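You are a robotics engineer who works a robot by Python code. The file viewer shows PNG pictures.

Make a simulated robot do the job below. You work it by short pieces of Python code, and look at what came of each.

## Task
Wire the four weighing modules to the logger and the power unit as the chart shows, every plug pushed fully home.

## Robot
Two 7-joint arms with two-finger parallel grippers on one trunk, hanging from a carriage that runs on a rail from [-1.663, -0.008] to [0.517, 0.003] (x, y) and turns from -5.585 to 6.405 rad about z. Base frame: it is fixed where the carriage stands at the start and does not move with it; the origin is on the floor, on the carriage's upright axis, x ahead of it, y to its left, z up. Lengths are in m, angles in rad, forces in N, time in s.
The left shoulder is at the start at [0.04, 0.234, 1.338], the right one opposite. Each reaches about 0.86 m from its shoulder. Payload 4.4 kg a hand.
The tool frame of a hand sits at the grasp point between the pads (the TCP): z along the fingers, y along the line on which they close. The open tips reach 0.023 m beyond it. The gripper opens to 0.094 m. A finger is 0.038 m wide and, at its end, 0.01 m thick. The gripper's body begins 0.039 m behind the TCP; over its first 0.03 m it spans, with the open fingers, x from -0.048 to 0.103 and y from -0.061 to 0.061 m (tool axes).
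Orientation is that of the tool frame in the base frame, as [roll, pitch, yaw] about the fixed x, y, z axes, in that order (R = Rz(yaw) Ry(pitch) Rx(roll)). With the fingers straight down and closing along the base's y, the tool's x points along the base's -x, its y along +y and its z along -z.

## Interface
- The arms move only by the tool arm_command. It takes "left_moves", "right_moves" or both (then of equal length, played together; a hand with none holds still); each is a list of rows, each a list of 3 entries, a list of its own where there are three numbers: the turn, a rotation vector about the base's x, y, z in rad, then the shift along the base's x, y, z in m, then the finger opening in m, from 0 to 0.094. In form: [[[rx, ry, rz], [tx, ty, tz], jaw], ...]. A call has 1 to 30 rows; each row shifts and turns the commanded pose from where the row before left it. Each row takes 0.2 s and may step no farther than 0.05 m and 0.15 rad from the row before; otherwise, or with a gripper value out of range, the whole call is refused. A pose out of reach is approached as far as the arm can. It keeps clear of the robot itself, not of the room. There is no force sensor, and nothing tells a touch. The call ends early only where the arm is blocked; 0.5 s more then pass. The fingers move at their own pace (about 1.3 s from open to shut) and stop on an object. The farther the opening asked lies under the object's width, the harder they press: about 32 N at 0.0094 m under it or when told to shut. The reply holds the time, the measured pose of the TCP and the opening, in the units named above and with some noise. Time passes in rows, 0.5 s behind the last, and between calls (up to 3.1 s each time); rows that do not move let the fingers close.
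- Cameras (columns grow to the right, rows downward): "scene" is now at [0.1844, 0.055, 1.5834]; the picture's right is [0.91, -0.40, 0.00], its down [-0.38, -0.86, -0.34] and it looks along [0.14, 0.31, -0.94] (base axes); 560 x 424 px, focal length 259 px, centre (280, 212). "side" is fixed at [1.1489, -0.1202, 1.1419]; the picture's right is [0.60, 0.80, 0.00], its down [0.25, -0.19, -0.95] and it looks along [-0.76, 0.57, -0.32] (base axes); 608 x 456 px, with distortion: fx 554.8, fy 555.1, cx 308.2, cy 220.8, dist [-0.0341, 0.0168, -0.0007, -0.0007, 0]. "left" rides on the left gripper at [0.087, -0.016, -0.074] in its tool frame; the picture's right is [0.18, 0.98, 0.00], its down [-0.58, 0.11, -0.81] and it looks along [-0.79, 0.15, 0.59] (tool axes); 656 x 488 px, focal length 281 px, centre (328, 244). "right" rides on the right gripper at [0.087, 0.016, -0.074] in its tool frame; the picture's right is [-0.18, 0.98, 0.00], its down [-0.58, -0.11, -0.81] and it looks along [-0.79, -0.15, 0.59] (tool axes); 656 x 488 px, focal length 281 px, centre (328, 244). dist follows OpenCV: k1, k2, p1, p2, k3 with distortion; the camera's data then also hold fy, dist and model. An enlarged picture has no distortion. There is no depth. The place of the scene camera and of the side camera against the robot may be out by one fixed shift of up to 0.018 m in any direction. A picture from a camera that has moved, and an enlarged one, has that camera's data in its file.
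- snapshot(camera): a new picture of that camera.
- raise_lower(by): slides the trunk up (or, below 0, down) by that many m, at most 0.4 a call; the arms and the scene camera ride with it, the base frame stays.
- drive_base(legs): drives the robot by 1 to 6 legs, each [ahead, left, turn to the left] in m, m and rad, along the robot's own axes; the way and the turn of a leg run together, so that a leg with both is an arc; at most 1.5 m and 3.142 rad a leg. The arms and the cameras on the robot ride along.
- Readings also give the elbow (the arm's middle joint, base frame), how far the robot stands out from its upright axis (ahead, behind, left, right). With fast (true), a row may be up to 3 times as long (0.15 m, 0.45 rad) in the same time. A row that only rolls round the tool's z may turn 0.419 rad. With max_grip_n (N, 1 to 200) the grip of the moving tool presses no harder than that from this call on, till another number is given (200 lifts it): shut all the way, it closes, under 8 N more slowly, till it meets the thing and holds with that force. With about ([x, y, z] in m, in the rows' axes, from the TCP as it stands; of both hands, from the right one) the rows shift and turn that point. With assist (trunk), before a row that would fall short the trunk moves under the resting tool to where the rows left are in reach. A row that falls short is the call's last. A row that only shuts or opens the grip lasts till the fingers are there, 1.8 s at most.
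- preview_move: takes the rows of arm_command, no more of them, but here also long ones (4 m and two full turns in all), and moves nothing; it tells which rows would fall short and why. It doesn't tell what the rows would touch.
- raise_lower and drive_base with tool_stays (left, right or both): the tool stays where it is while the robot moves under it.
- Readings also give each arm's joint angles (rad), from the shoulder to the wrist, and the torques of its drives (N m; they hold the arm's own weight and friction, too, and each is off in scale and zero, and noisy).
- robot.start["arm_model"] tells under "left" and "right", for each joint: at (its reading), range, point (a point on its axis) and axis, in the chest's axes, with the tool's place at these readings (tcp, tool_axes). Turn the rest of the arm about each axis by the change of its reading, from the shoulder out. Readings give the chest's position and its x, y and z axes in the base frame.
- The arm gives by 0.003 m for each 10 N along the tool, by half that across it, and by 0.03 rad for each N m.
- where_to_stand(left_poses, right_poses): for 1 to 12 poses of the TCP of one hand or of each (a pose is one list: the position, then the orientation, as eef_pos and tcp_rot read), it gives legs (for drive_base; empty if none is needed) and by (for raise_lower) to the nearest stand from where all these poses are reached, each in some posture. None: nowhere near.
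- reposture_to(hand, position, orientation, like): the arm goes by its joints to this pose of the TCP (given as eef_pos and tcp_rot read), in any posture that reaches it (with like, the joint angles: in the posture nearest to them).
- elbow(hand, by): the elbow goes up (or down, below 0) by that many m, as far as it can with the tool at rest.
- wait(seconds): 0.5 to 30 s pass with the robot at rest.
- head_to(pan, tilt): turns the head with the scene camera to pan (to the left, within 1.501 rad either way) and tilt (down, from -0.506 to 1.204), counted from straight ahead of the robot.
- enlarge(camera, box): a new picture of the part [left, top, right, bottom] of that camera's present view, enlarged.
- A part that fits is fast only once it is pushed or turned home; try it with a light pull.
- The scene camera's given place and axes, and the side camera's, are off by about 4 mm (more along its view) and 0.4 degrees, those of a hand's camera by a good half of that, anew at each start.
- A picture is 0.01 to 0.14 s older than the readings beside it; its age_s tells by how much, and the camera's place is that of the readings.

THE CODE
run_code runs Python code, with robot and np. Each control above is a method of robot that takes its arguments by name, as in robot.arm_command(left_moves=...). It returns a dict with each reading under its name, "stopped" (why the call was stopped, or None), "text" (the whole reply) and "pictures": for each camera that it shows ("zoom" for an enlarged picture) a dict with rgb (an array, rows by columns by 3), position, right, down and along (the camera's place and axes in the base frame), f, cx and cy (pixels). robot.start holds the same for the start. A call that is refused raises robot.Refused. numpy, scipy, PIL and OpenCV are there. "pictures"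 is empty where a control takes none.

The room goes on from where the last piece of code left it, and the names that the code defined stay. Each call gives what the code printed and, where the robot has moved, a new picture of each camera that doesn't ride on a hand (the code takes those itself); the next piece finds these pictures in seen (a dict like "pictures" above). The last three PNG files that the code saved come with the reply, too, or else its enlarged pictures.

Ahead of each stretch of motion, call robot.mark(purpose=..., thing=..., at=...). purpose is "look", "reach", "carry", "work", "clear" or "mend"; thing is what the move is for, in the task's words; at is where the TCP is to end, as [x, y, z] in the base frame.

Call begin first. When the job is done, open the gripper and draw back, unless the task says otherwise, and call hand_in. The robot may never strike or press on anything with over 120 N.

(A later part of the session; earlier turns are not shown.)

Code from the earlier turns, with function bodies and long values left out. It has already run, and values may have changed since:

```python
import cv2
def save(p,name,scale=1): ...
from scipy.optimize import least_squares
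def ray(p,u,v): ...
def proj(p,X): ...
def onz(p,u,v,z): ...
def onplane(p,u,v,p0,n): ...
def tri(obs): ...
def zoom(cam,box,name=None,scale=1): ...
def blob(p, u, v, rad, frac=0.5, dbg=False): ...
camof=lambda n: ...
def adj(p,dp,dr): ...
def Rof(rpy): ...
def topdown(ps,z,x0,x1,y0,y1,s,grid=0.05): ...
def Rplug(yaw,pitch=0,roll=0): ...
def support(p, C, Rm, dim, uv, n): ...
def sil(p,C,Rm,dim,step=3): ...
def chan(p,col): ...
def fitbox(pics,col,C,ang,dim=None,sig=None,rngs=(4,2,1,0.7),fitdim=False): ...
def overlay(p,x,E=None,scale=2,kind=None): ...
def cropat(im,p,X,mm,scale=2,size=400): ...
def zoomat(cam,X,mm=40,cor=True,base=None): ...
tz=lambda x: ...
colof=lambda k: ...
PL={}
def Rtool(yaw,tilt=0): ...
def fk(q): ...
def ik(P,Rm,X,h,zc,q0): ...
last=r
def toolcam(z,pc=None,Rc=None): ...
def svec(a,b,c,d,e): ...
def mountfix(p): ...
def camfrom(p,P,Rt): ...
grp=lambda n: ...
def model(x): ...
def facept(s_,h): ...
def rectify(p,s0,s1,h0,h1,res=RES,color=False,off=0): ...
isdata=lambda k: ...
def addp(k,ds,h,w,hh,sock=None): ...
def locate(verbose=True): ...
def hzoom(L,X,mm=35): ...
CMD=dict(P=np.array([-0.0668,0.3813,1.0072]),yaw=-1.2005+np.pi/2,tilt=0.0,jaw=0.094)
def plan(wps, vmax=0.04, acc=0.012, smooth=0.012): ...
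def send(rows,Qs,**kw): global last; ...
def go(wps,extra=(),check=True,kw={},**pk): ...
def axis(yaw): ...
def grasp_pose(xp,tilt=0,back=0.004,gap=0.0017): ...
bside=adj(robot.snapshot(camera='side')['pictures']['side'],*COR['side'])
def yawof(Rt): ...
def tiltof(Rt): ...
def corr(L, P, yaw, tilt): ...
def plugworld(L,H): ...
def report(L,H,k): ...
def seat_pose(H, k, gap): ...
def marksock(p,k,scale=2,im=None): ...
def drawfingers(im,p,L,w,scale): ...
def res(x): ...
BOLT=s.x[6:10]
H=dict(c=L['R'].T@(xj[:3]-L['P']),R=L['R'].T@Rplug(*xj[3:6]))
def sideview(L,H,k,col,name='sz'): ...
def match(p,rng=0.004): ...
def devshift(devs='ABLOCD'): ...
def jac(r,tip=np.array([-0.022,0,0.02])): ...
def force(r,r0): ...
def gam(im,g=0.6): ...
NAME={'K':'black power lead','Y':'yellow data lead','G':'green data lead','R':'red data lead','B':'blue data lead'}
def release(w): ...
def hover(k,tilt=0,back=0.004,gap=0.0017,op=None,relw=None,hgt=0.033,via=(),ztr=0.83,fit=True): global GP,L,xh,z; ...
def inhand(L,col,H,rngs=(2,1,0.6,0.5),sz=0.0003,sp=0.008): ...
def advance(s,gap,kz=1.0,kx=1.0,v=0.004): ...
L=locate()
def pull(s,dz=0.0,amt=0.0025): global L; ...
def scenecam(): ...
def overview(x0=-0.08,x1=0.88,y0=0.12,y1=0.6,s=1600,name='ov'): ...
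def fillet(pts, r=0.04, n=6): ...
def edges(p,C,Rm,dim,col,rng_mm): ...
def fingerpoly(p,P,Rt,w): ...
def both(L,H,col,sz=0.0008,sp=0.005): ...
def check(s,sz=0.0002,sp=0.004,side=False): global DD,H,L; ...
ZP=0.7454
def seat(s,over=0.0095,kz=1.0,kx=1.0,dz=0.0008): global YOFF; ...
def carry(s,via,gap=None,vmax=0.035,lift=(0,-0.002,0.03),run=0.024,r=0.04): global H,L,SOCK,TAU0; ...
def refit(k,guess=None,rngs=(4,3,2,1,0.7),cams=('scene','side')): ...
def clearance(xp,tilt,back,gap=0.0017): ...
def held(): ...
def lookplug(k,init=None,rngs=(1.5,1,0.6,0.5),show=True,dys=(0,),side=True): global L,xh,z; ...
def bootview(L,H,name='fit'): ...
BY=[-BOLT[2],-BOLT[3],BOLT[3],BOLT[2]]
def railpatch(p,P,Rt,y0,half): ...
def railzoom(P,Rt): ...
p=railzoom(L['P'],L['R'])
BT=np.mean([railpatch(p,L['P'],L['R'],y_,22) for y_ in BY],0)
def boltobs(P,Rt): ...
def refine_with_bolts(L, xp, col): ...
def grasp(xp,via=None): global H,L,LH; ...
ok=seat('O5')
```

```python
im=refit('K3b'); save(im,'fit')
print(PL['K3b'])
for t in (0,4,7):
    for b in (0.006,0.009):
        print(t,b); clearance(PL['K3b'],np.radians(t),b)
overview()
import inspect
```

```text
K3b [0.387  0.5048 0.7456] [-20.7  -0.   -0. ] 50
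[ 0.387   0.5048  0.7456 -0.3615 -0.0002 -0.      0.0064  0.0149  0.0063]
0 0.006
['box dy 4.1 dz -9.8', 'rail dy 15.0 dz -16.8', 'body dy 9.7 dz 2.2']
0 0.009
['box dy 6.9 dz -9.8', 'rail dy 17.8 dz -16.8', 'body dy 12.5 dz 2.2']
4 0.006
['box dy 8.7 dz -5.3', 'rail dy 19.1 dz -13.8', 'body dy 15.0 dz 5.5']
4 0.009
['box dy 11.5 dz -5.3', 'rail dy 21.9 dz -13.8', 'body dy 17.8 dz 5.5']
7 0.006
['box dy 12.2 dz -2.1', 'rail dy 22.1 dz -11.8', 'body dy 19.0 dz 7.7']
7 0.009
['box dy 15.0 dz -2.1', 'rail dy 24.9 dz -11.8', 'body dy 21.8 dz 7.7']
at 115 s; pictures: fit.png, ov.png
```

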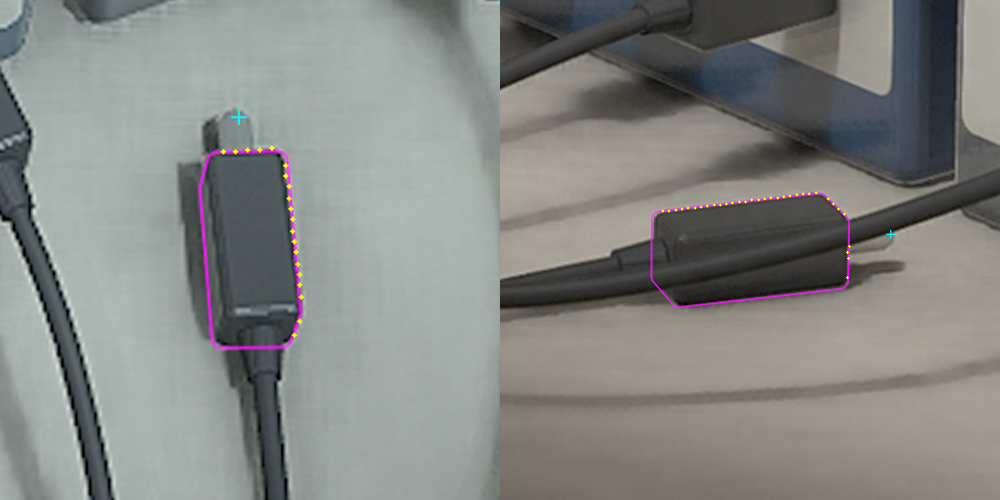

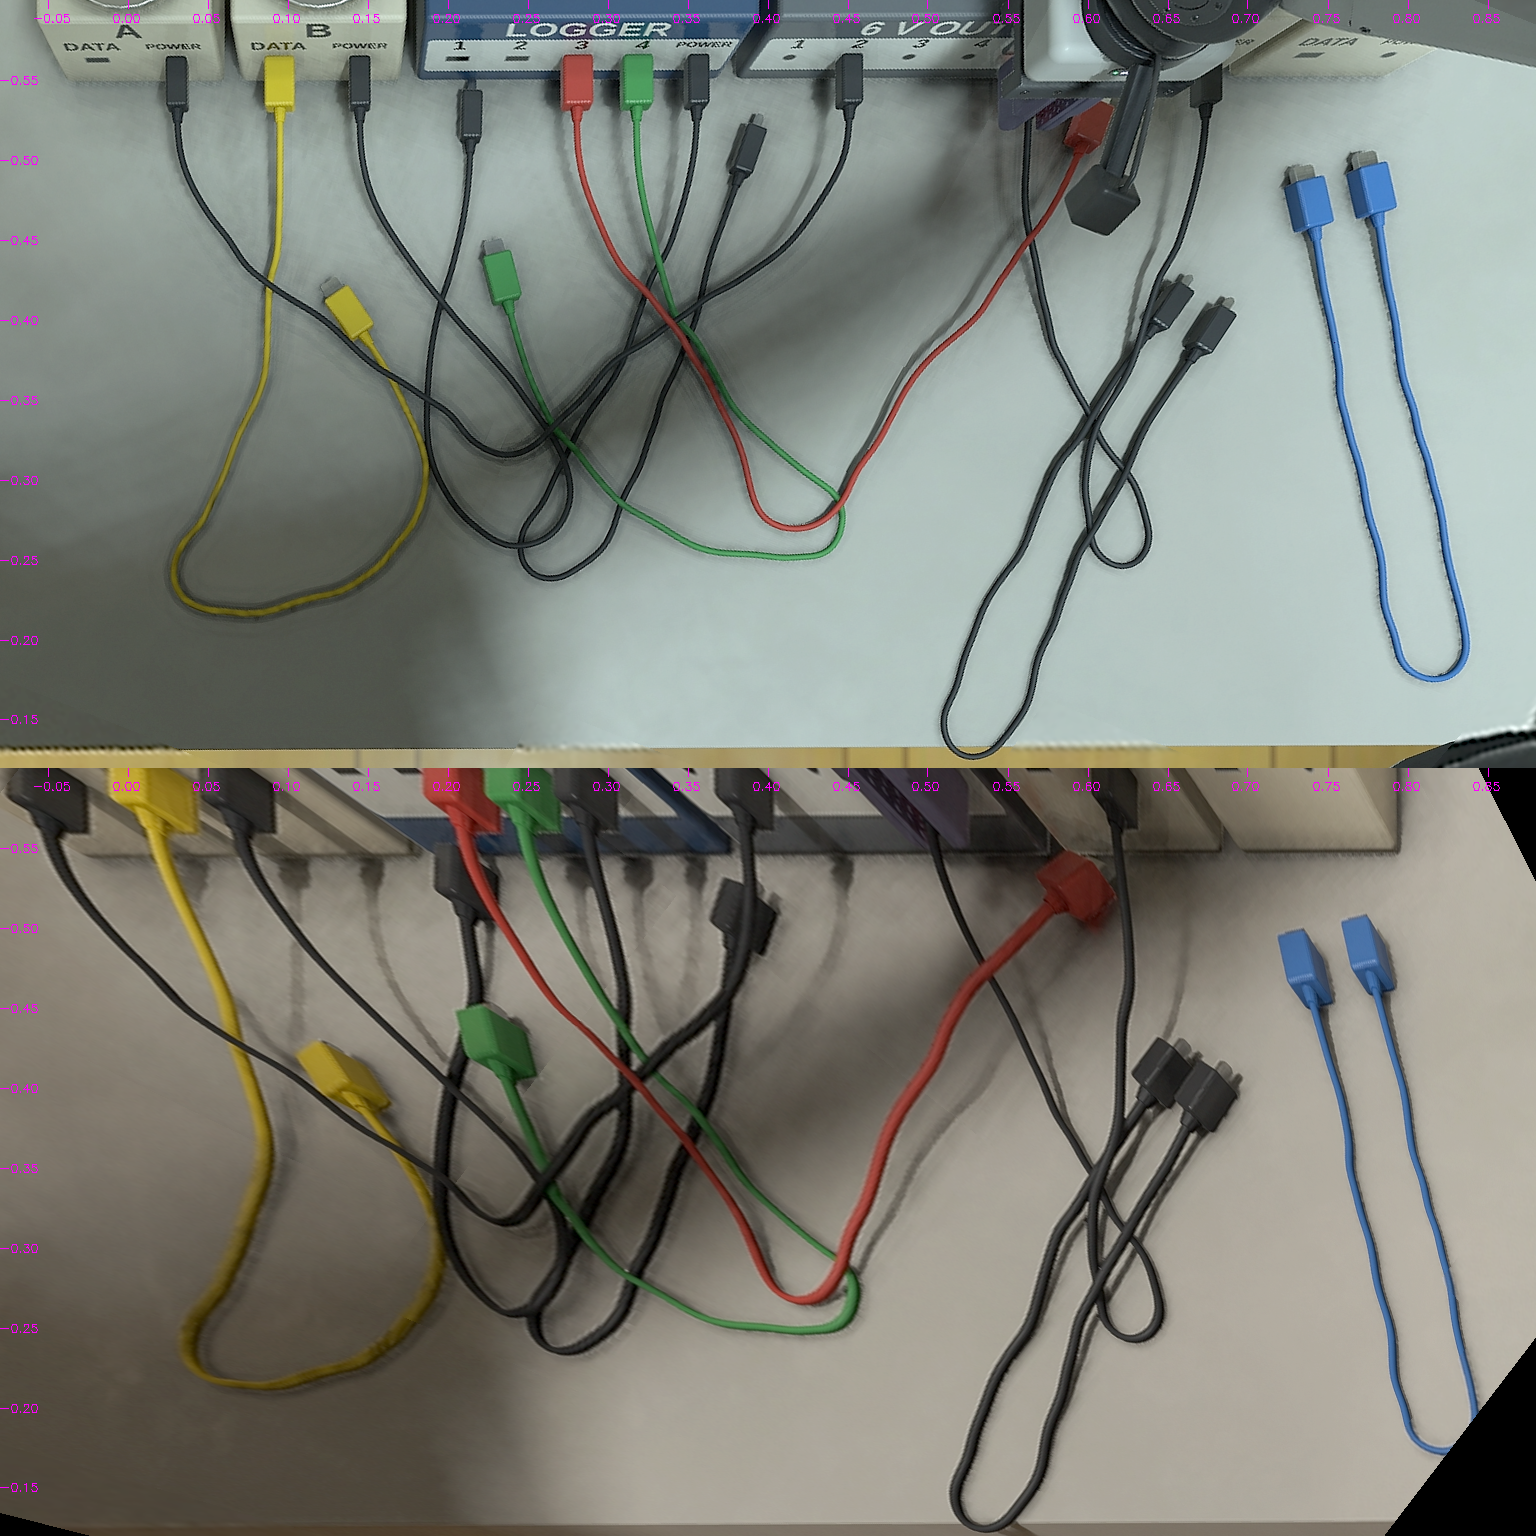

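```python
hover('K3b',tilt=np.radians(3),back=0.008,relw=0.020)
```

```text
t=116.2 rows=1 cmd [0.546  0.5259 0.7907] meas-cmd mm [0.3 0.4 1.1] jaw 0.0197 q [0.763, 1.309, -1.564, 1.555, 1.319, -0.799, 0.712] tau [8.28, 13.31, 6.99, 1.11, 0.19, -0.1, -0.12]
t=118.3 rows=9 cmd [0.381  0.4928 0.7979] meas-cmd mm [ 0.3 -1.1  0.1] jaw 0.0197 q [0.801, 1.107, -1.559, 1.815, 0.951, -1.031, 1.635] tau [10.06, 9.0, 7.26, 2.9, 0.14, -0.11, -0.11]
loc n=8 rms=0.07 P [0.3821 0.4916 0.7979] vs cam reading mm [ 0.8 -1.4  0.5] rot mrad [-0.1  1.4  1.1] | vs cmd mm [ 1.1 -1.3  0. ] mrad [ 0.4 -3.9 -1.4] sd [0.08 0.2  0.15 1.78 0.49 0.68]
K3b fit [0.3871 0.5047 0.7454] yaw -20.6 inl 66 moved mm [ 0.2 -0.  -0.1]
at 118 s; pictures: scene, side, hz.png
```

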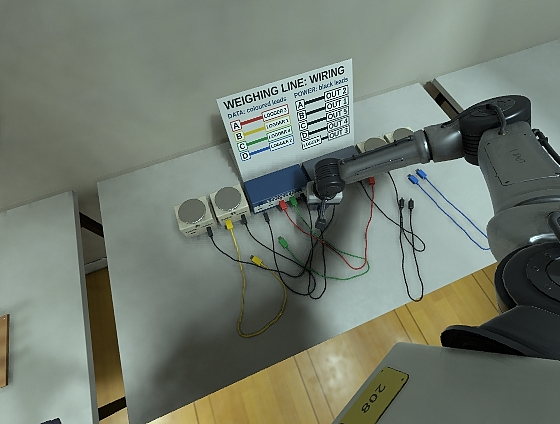

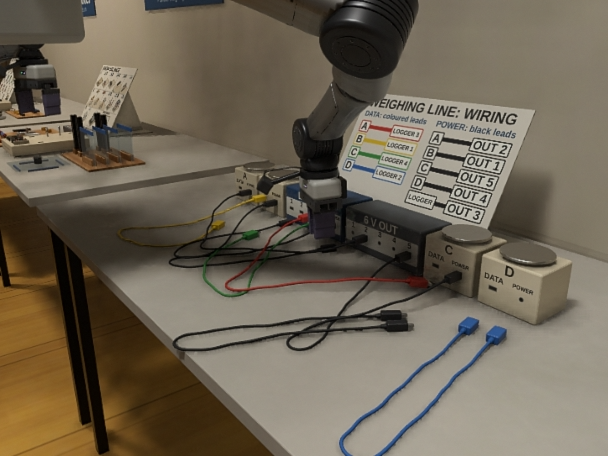

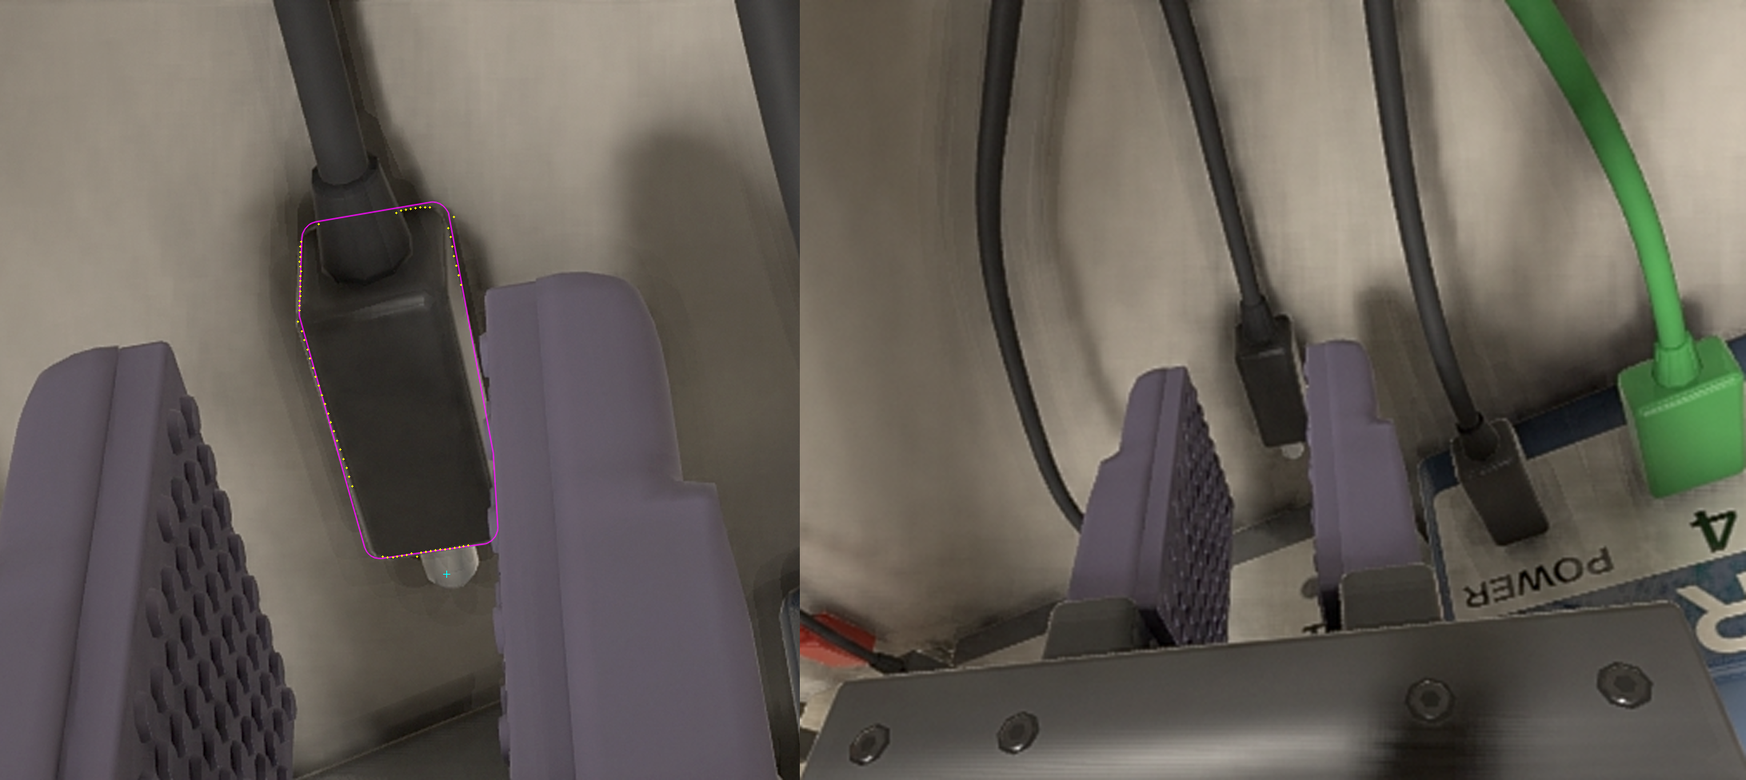

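```python
grasp(xh)
print(CMD, last.get('right_jaw', None))
Ps,ys,ts=seat_pose(H,'O3',0.0135); print(Ps,np.degrees([ys,ts]))
if abs(H['c'][2]-0.019)<0.003:
    carry('O3',[(0.44,0.478,0.826),(0.472,0.478,0.800)],lift=(0,-0.004,0.052),r=0.03)
```

```text
t=120.1 rows=5 cmd [0.3813 0.4937 0.7652] meas-cmd mm [ 0.8 -0.8  0.6] jaw 0.012 q [0.761, 1.056, -1.566, 1.724, 0.932, -0.976, 1.611] tau [11.31, 8.67, 6.98, 3.37, 0.04, 0.0, -0.16]
loc n=1 rms=0.01 P [0.3823 0.4939 0.7654] vs cam reading mm [ 0.5 -0.9  0.3] rot mrad [-0.1 -0.1  0.2] | vs cmd mm [1.  0.2 0.1] mrad [ 0.5 -3.7  3.8] sd [0.27 1.21 0.47 1.8  1.79 1.79]
bolts []
TCP z 0.7654 with bolts 0.7653 planned 0.7652
inhand shift mm [-0.02 -0.23 -0.02] ang deg [-0.01 -0.    0.  ] c [-0.0112  0.0003  0.0205]
{'P': array([0.3813, 0.4937, 0.7652]), 'yaw': np.float64(-0.35837962269246515), 'tilt': np.float64(0.050580434740938686), 'jaw': 0.0} None
[0.4759 0.511  0.7919] [0.2408 3.0047]
t=122.4 rows=9 cmd [0.4746 0.5114 0.7916] meas-cmd mm [-1.9  0.4  0.3] jaw 0.012 q [0.827, 1.25, -1.634, 1.709, 1.1, -0.831, 1.028] tau [9.7, 11.39, 7.3, 1.89, -0.04, -0.15, -0.16]
loc n=9 rms=0.04 P [0.4745 0.5106 0.7911] vs cam reading mm [ 0.2 -2.2  1.1] rot mrad [-0.1 -0.   0.1] | vs cmd mm [-0.  -0.8 -0.5] mrad [-1.9  2.7 -2.8] sd [0.16 0.08 0.1  1.73 0.62 0.93]
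both: shift mm [-0.02  0.43 -0.31] side pts 0
inhand shift mm [-0.05  0.14 -0.07] ang deg [-0.02 -0.02  0.01] c [-0.0113  0.0002  0.0206]
front face vs socket mm: side -1.24 gap 13.77 up -0.93 yaw,pitch,roll deg [-0.18 -0.12  0.36]
at 122 s; pictures: scene, side, hz.png, chk.png
```

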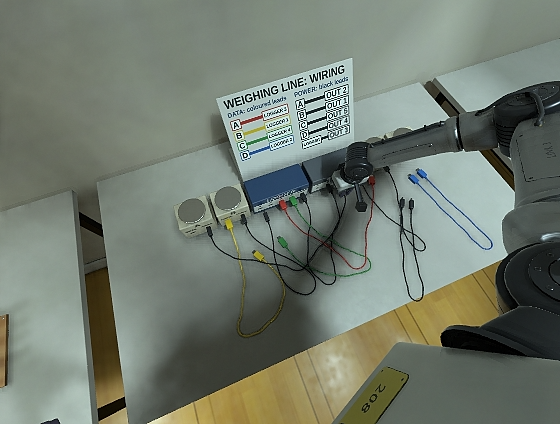

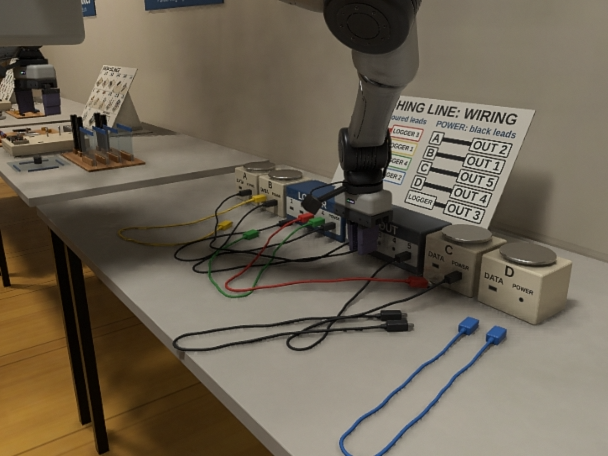

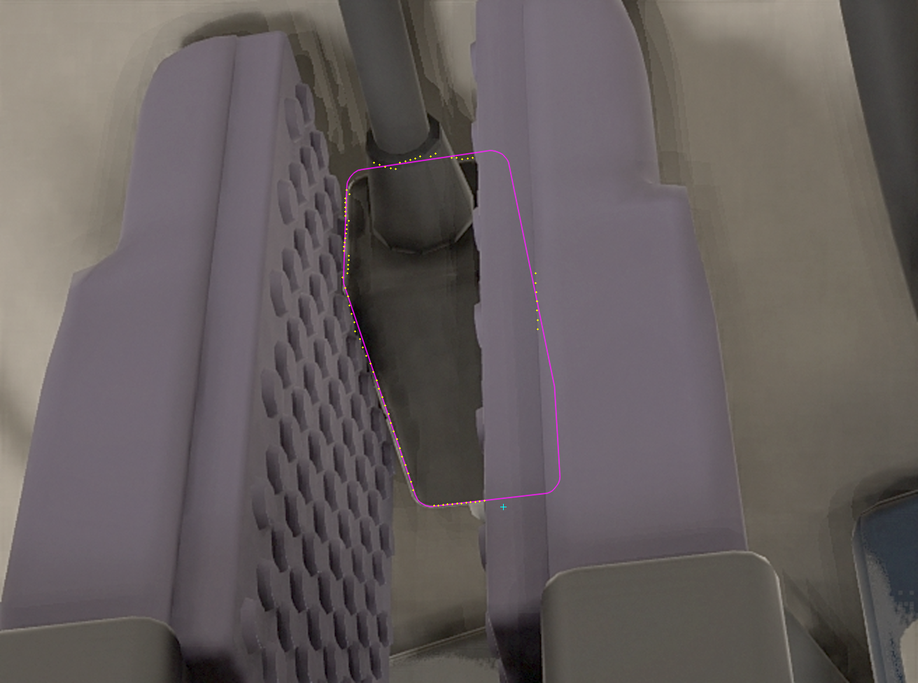

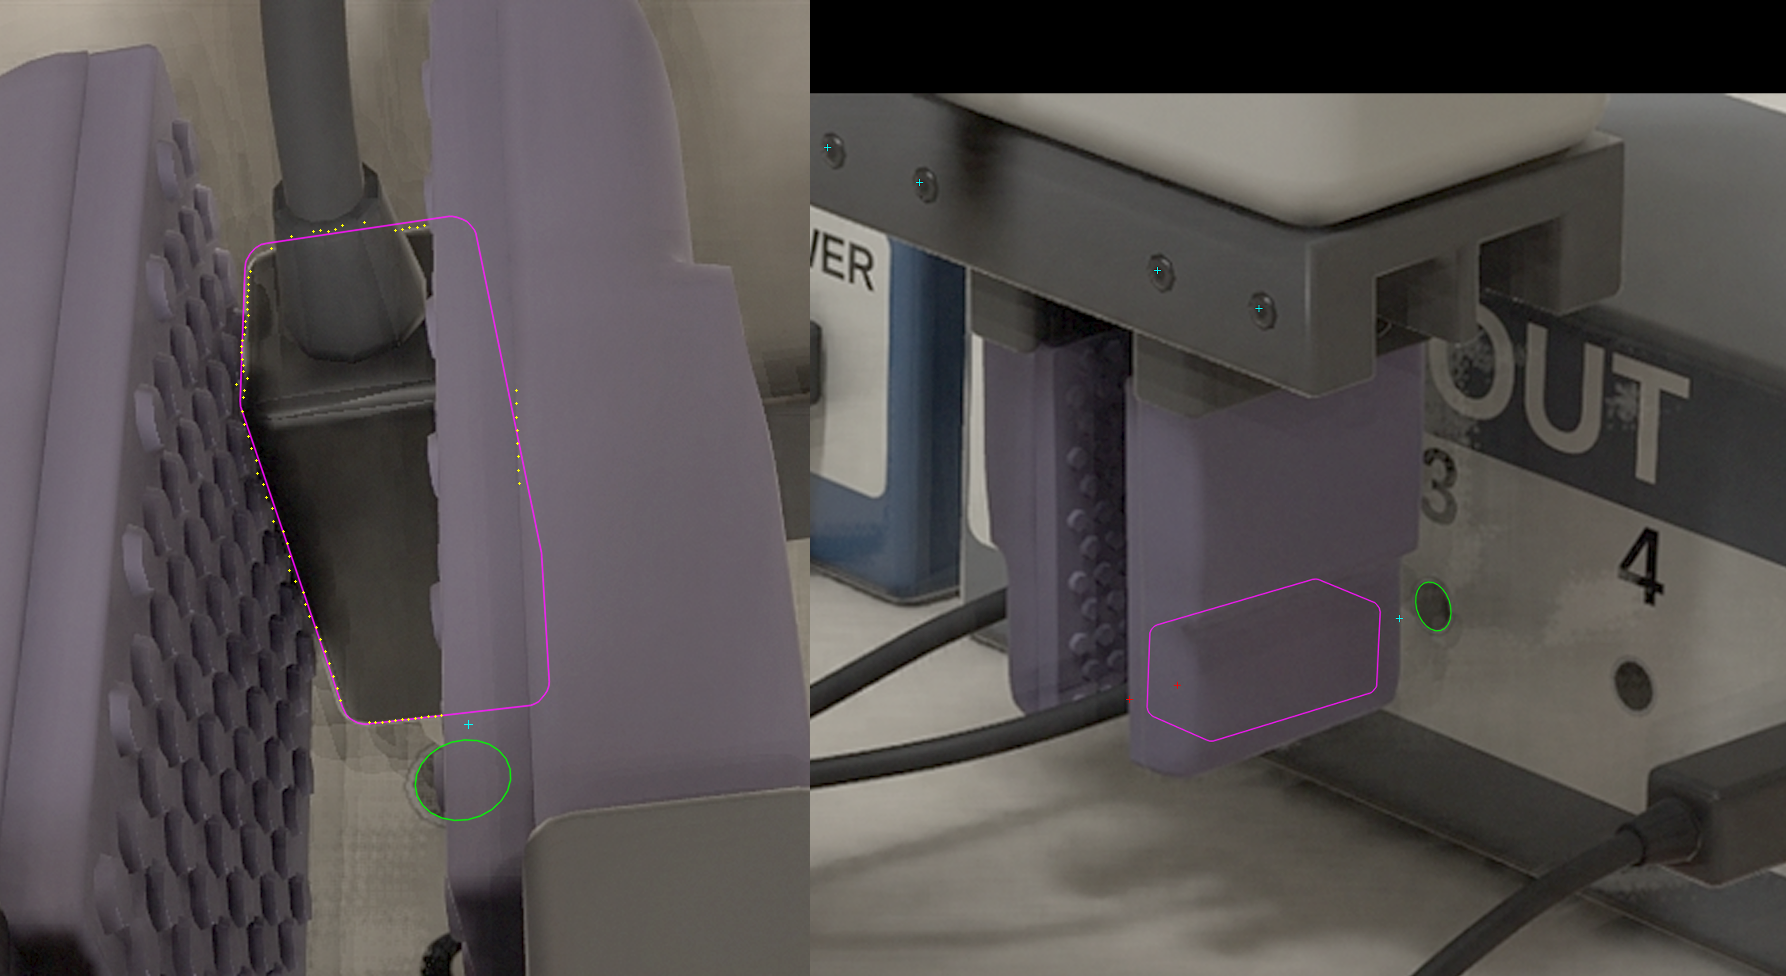

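```python
r_=bootview(L,H); print(r_ if not hasattr(r_,'shape') else r_.shape)
```

```text
None
at 122 s; pictures: fit.png
```

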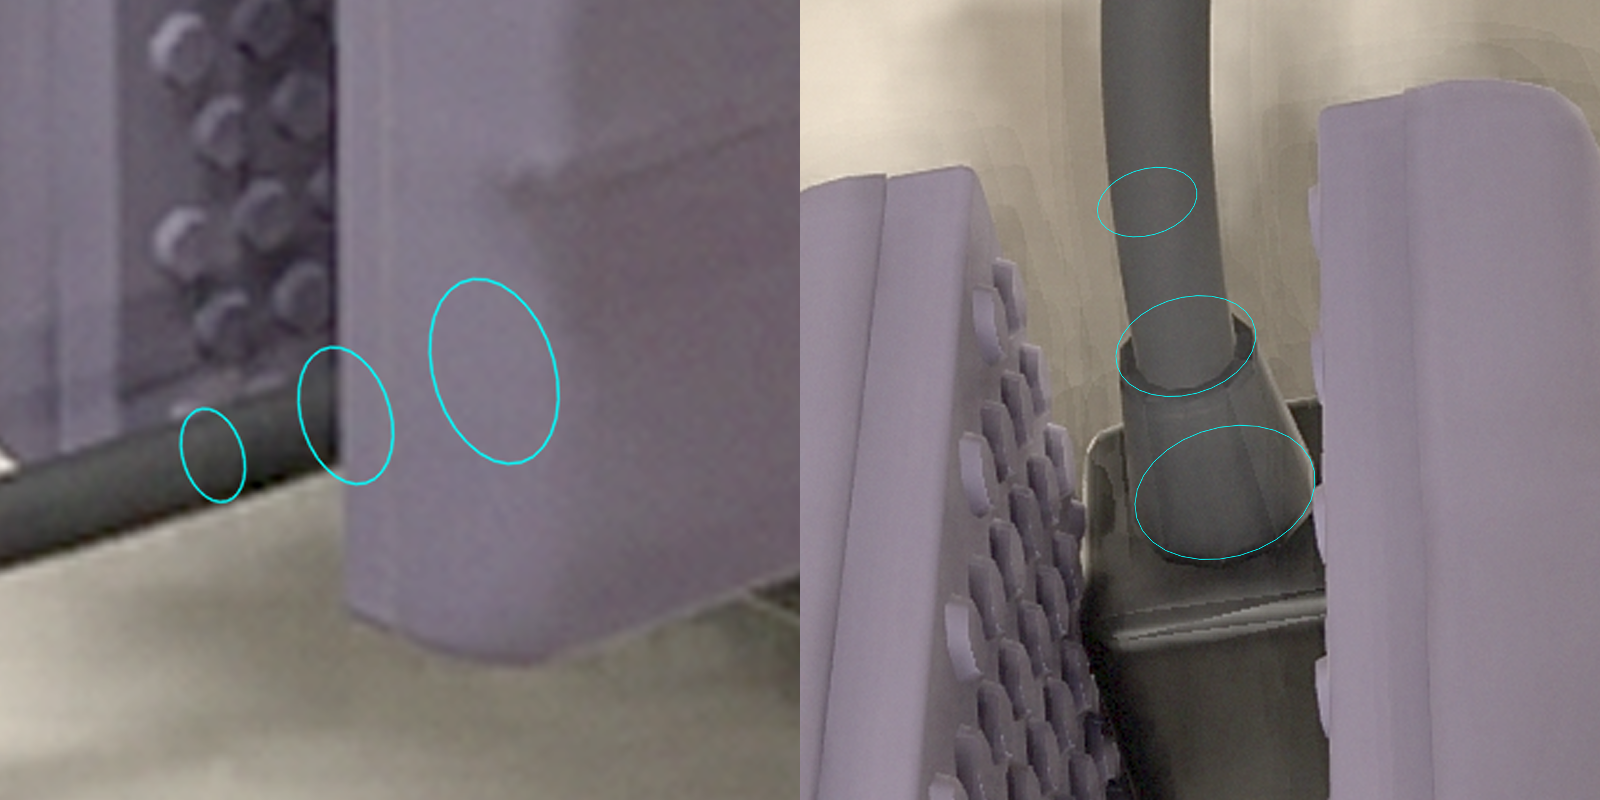

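```python
ok=seat('O3',kz=0.9,kx=0.9)
print(ok)
overview()
```

```text
t=123.8 rows=6 cmd [0.4756 0.5347 0.7932] meas-cmd mm [-0.  -8.7 -0.5] jaw 0.0119 q [0.845, 1.232, -1.62, 1.655, 1.161, -0.845, 0.955] tau [13.85, 12.37, 10.63, -3.49, -1.8, 1.03, -0.03]
force N [ 2.5 16.2 -8.2] resid [-0.01  0.02  0.04 -0.09  0.05  0.02  0.07]
loc n=13 rms=0.04 P [0.4757 0.5244 0.7924] vs cam reading mm [ 1.8 -1.4  1.1] rot mrad [-0.2 -0.1 -0.4] | vs cmd mm [  0.1 -10.2  -0.8] mrad [-10.4   5.2   2. ] sd [0.08 0.08 0.08 1.72 0.54 0.68]
inhand shift mm [-0.06  0.15 -0.03] ang deg [-0.   -0.02 -0.  ] c [-0.0115  0.0003  0.0206]
front face vs socket mm: side -0.19 gap -0.01 up 0.16 yaw,pitch,roll deg [ 0.1  -0.63  0.5 ]
t=124.9 rows=3 cmd [0.4757 0.522  0.7924] meas-cmd mm [-0.2  3.7 -0.1] jaw 0.0119 q [0.833, 1.237, -1.62, 1.67, 1.129, -0.836, 0.983] tau [8.44, 12.81, 5.24, 1.53, 0.19, -0.78, -0.1]
force N [ 2.4 -2.9 -0.2] resid [ 0.64  0.08 -0.42 -0.07  0.04  0.03  0.01]
loc n=13 rms=0.04 P [0.4757 0.5242 0.7921] vs cam reading mm [ 1.  -1.8  0.3] rot mrad [-0.2  0.4 -0.2] | vs cmd mm [ 0.   2.1 -0.4] mrad [2.4 2.4 2.5] sd [0.08 0.08 0.08 1.72 0.54 0.69]
inhand shift mm [-0.04  0.05 -0.02] ang deg [ 0.01 -0.03 -0.  ] c [-0.0115  0.0002  0.0206]
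front face vs socket mm: side -0.15 gap -0.04 up 0.10 yaw,pitch,roll deg [0.13 0.07 0.33]
moved under pull mm -0.03
True
at 125 s; pictures: scene, side, chk.png, ov.png
```

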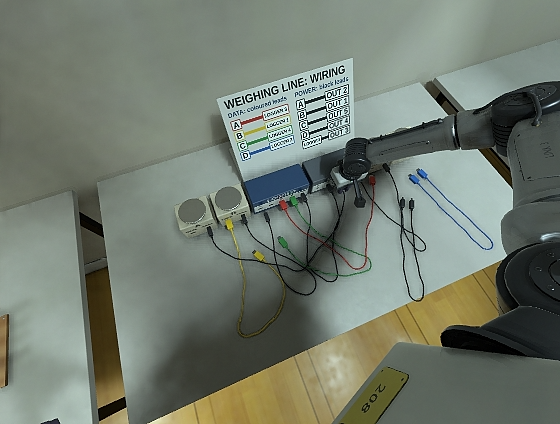

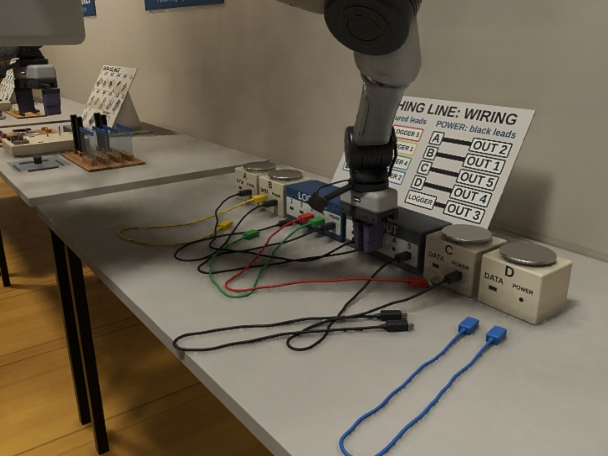

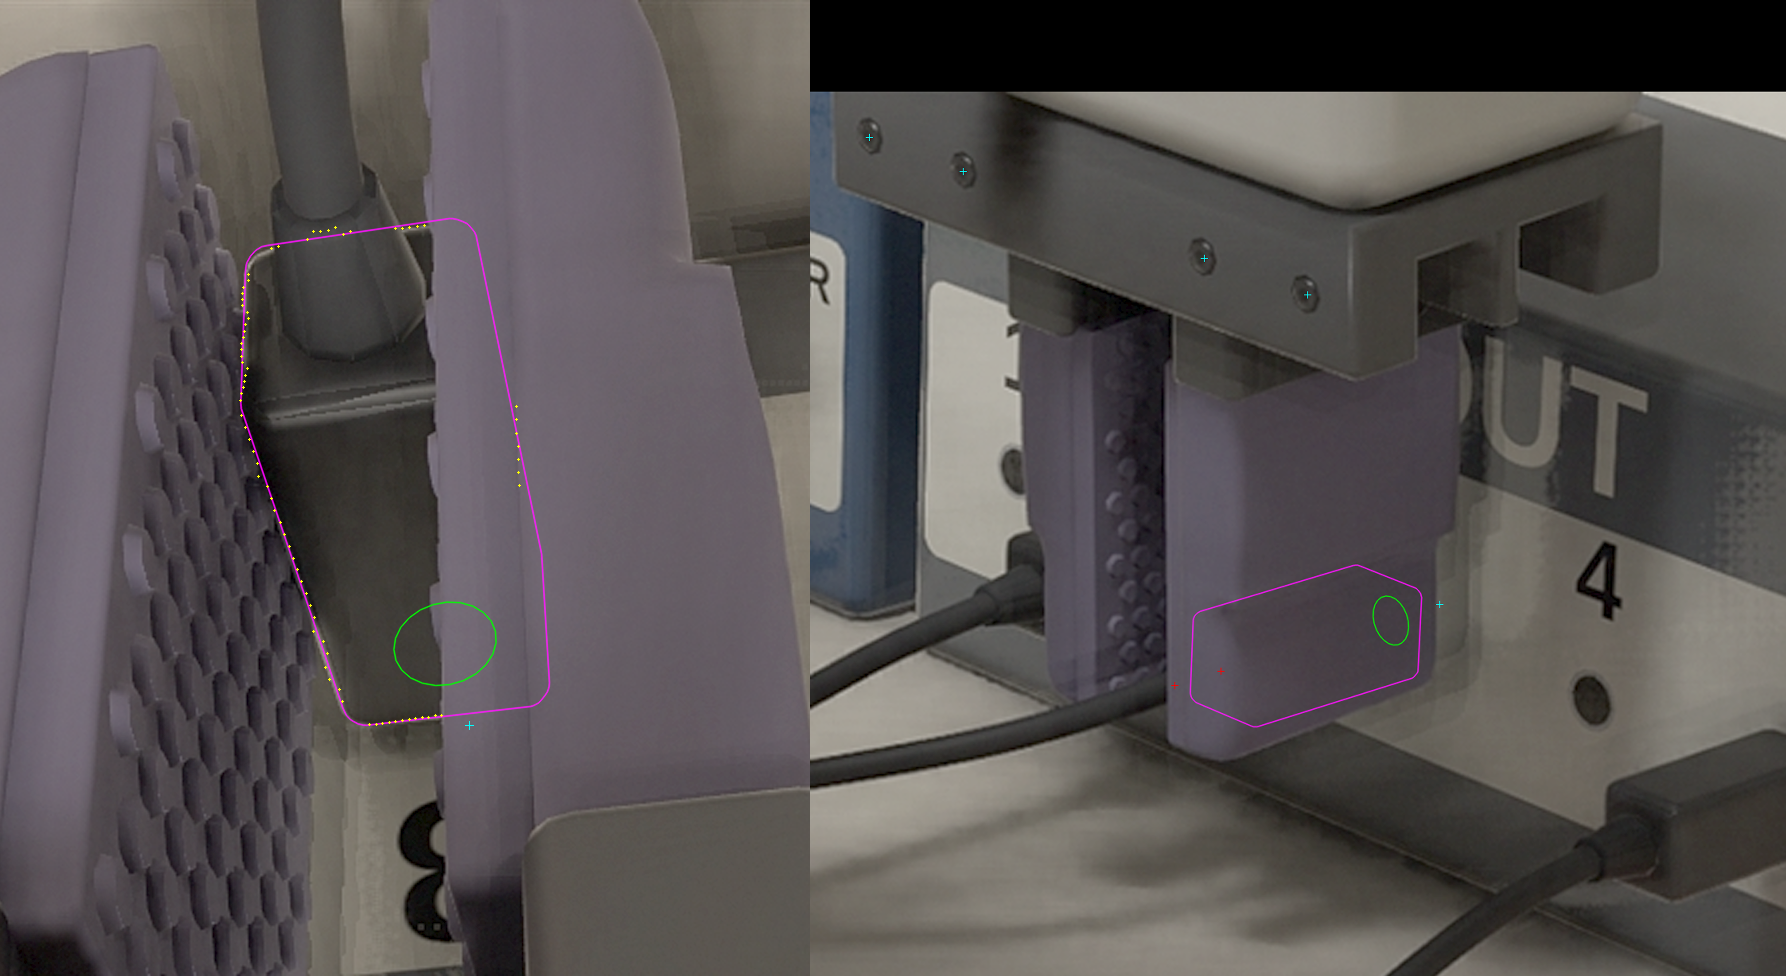

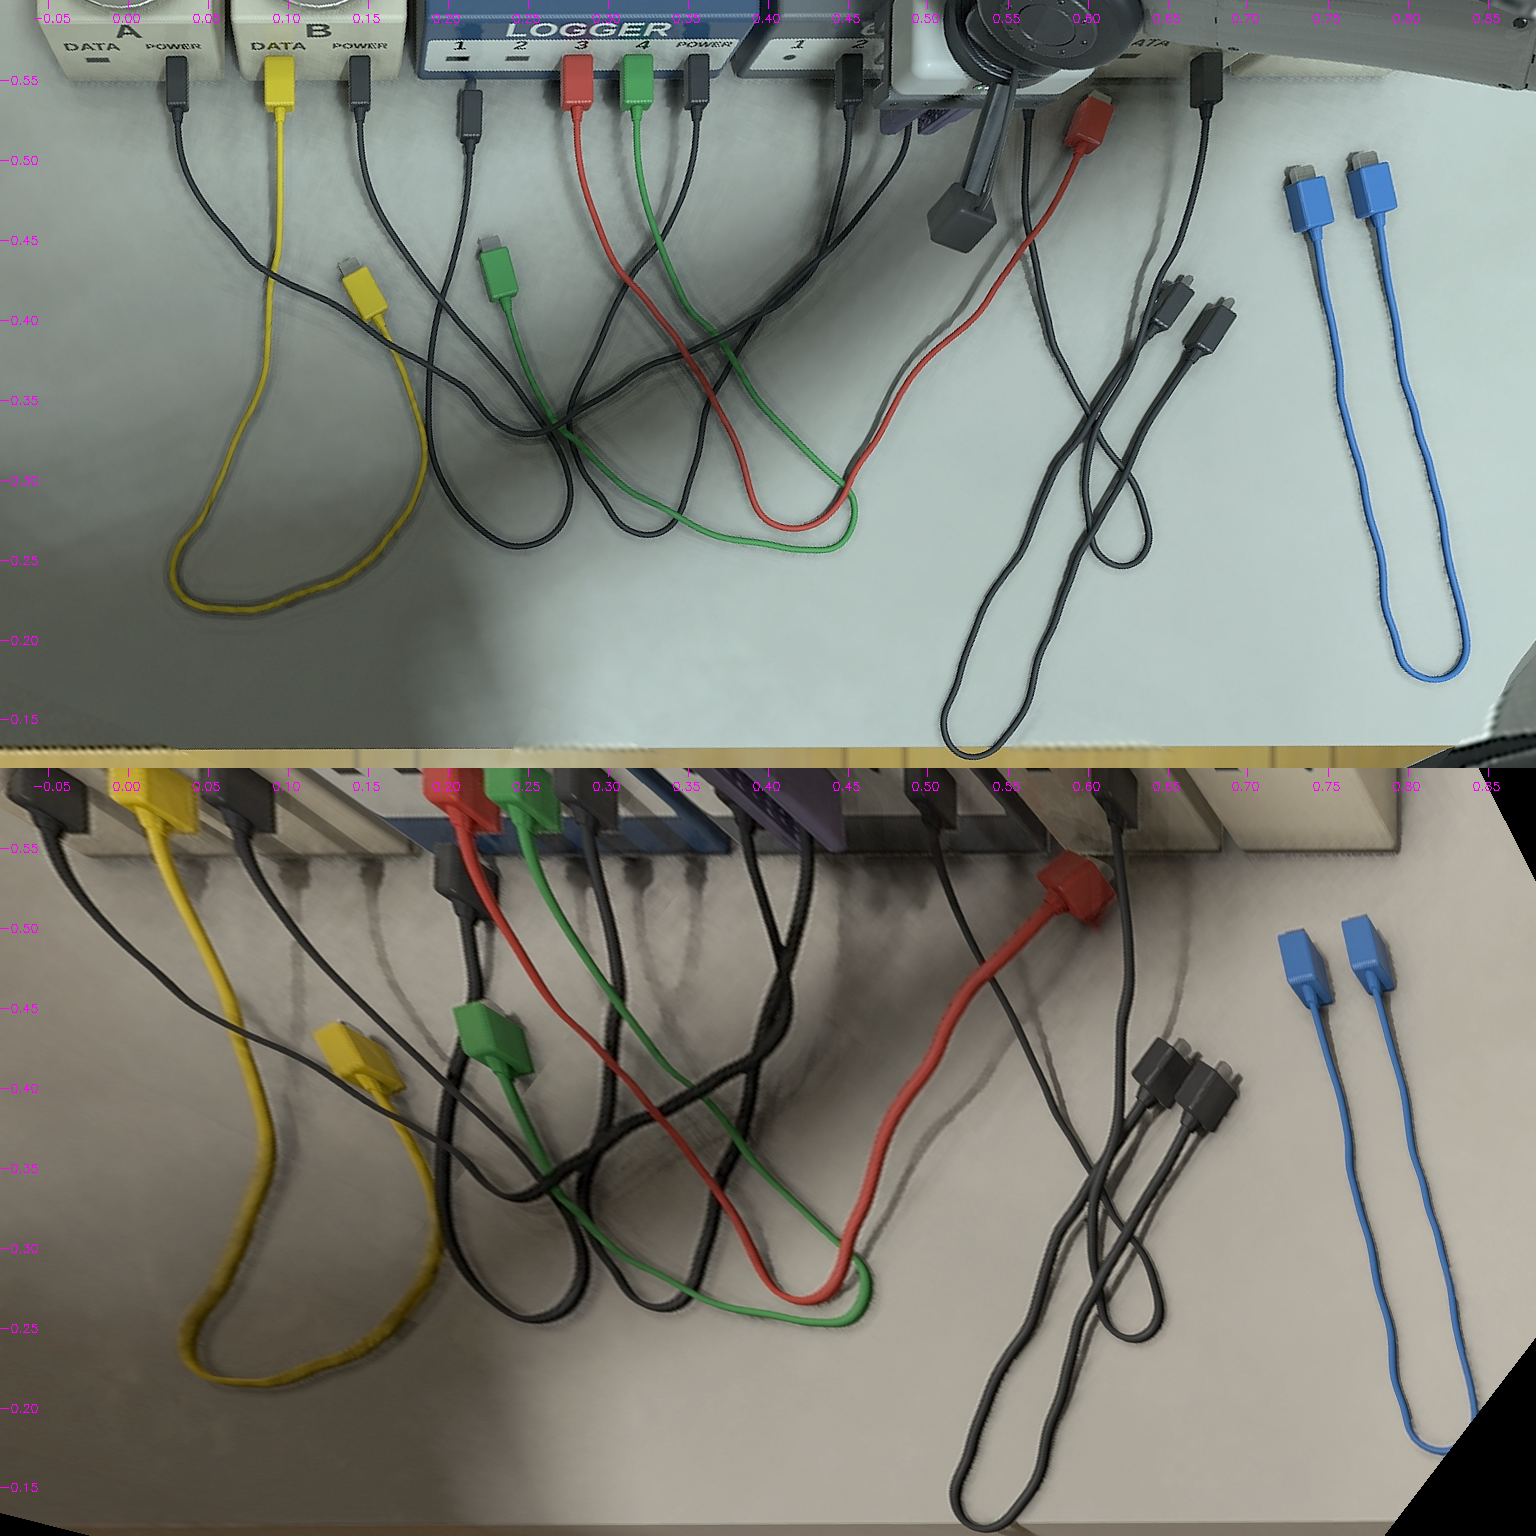

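```python
im=refit('K2a'); save(im,'fit')
for t,b in ((7,0.009),(8,0.011),(8,0.009),(9,0.009)):
    print(t,b); clearance(PL['K2a'],np.radians(t),b)
z1=zoomat('scene',np.array([0.24,0.37,0.745])); z2=zoomat('side',np.array([0.24,0.37,0.745]))
print(z1['rgb'].shape,z2['rgb'].shape)
save(np.hstack([cv2.resize(gam(np.asarray(z1['rgb'])),(1000,757)),cv2.resize(gam(np.asarray(z2['rgb'])),(1000,757))]),'x')
```

```text
K2a [0.2144 0.5266 0.7455] [-0.9  0.   0.1] 40
7 0.009
['box dy -2.2 dz -2.1', 'rail dy 18.3 dz -11.8', 'body dy 15.6 dz 7.7']
8 0.011
['box dy 1.1 dz -1.1', 'rail dy 21.4 dz -11.1', 'body dy 19.0 dz 8.4']
8 0.009
['box dy -0.9 dz -1.1', 'rail dy 19.4 dz -11.1', 'body dy 17.0 dz 8.4']
9 0.009
['box dy 0.4 dz -0.2', 'rail dy 20.4 dz -10.5', 'body dy 18.4 dz 9.0']
(424, 560, 3) (454, 608, 3)
at 125 s; pictures: fit.png, x.png
```

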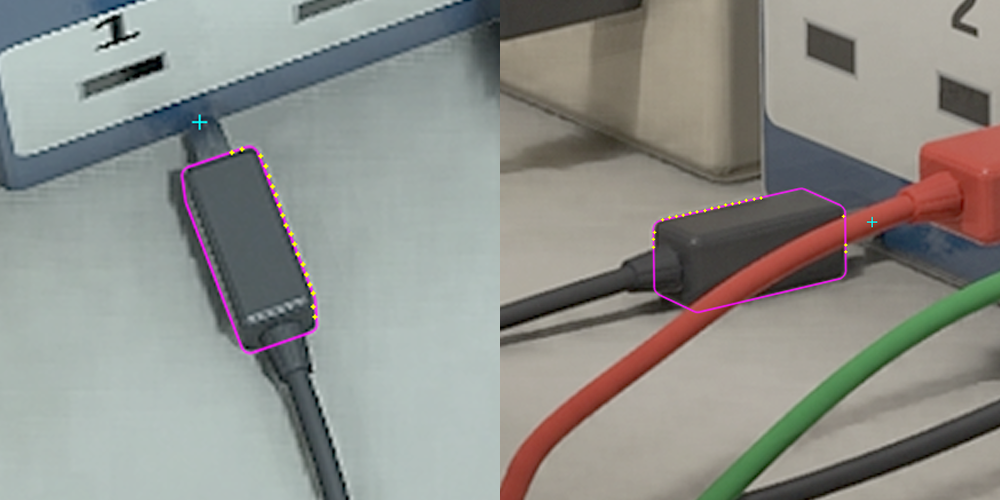

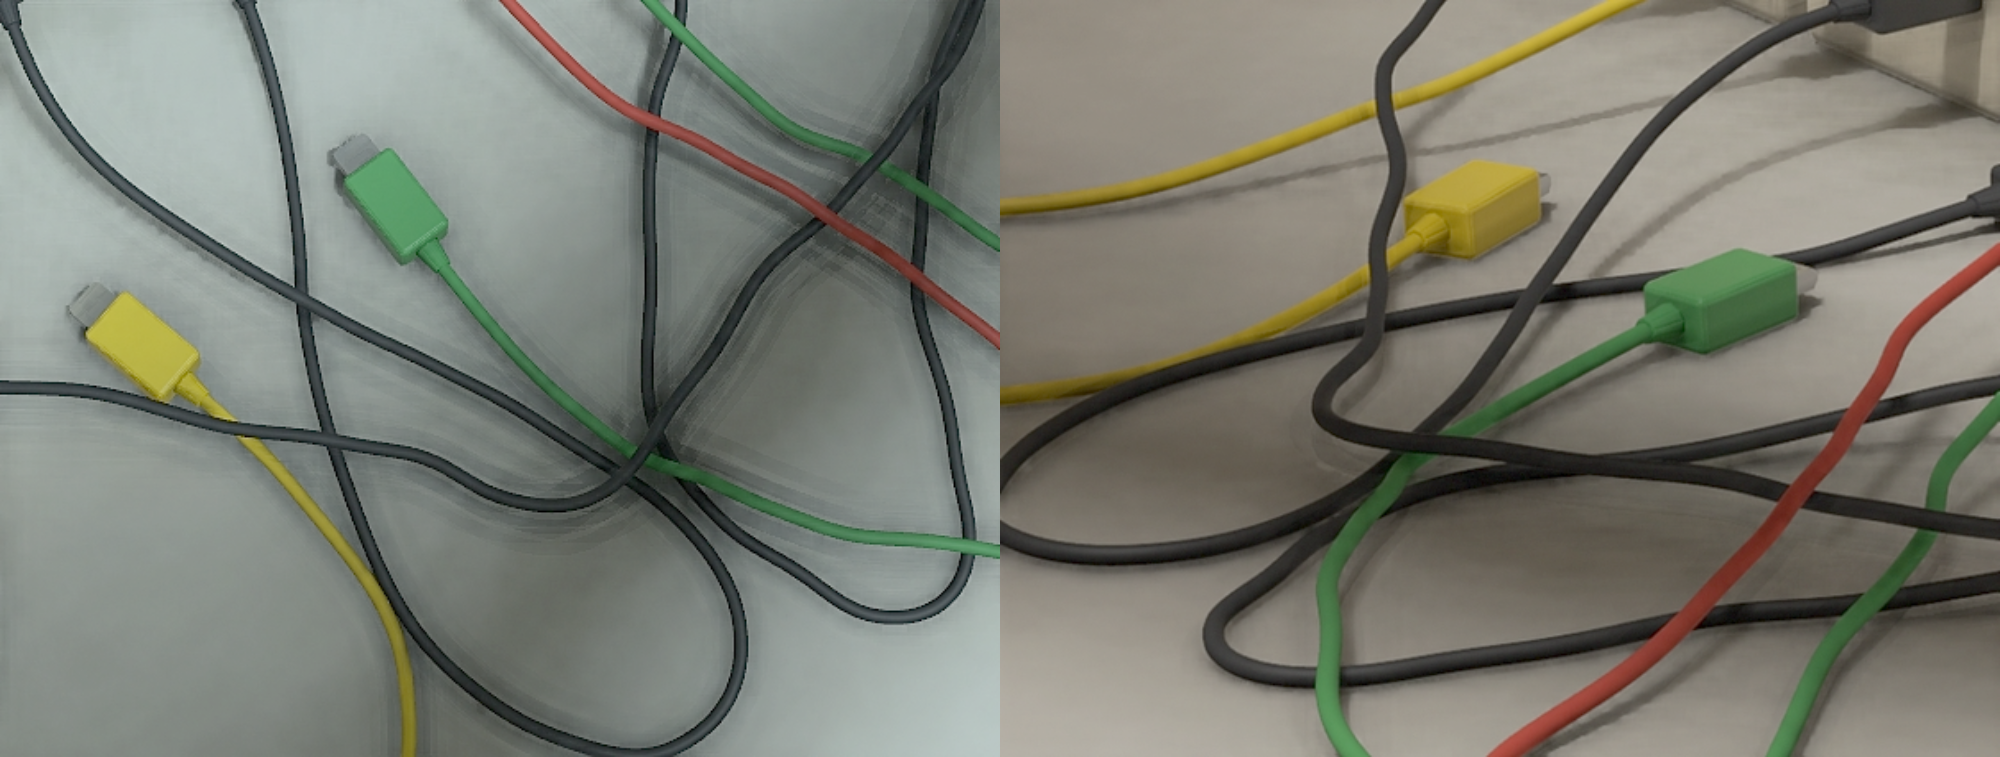

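```python
clearance(PL['K2a'],np.radians(9),0.011)
hover('K2a',tilt=np.radians(9),back=0.011,relw=0.020)
clearance(xh,np.radians(9),0.011)
```

```text
['box dy 2.4 dz -0.2', 'rail dy 22.4 dz -10.5', 'body dy 20.4 dz 9.0']
t=125.9 rows=1 cmd [0.4757 0.522  0.7924] meas-cmd mm [ 0.2 -0.6  0.1] jaw 0.0198 q [0.831, 1.241, -1.62, 1.676, 1.126, -0.833, 0.986] tau [10.18, 10.2, 7.07, 2.18, 0.07, -0.09, -0.07]
t=128.6 rows=11 cmd [0.2128 0.5086 0.7996] meas-cmd mm [ 0.6 -0.5  0.1] jaw 0.0198 q [0.89, 0.74, -1.571, 1.709, 0.812, -1.196, 1.532] tau [14.56, 5.03, 7.42, 4.49, -0.14, -0.03, -0.07]
loc n=11 rms=0.03 P [0.2139 0.509  0.7988] vs cam reading mm [ 1.3 -1.2  0.9] rot mrad [ 0.2 -1.   1. ] | vs cmd mm [ 1.2  0.4 -0.7] mrad [ 3.6  0.4 -2.7] sd [0.11 0.09 0.09 1.76 0.46 0.71]
K2a fit [0.2142 0.5267 0.7454] yaw -0.8 inl 79 moved mm [-0.2  0.2 -0.1]
['box dy 2.3 dz -0.2', 'rail dy 22.4 dz -10.5', 'body dy 20.4 dz 9.0']
at 129 s; pictures: scene, side, hz.png
```

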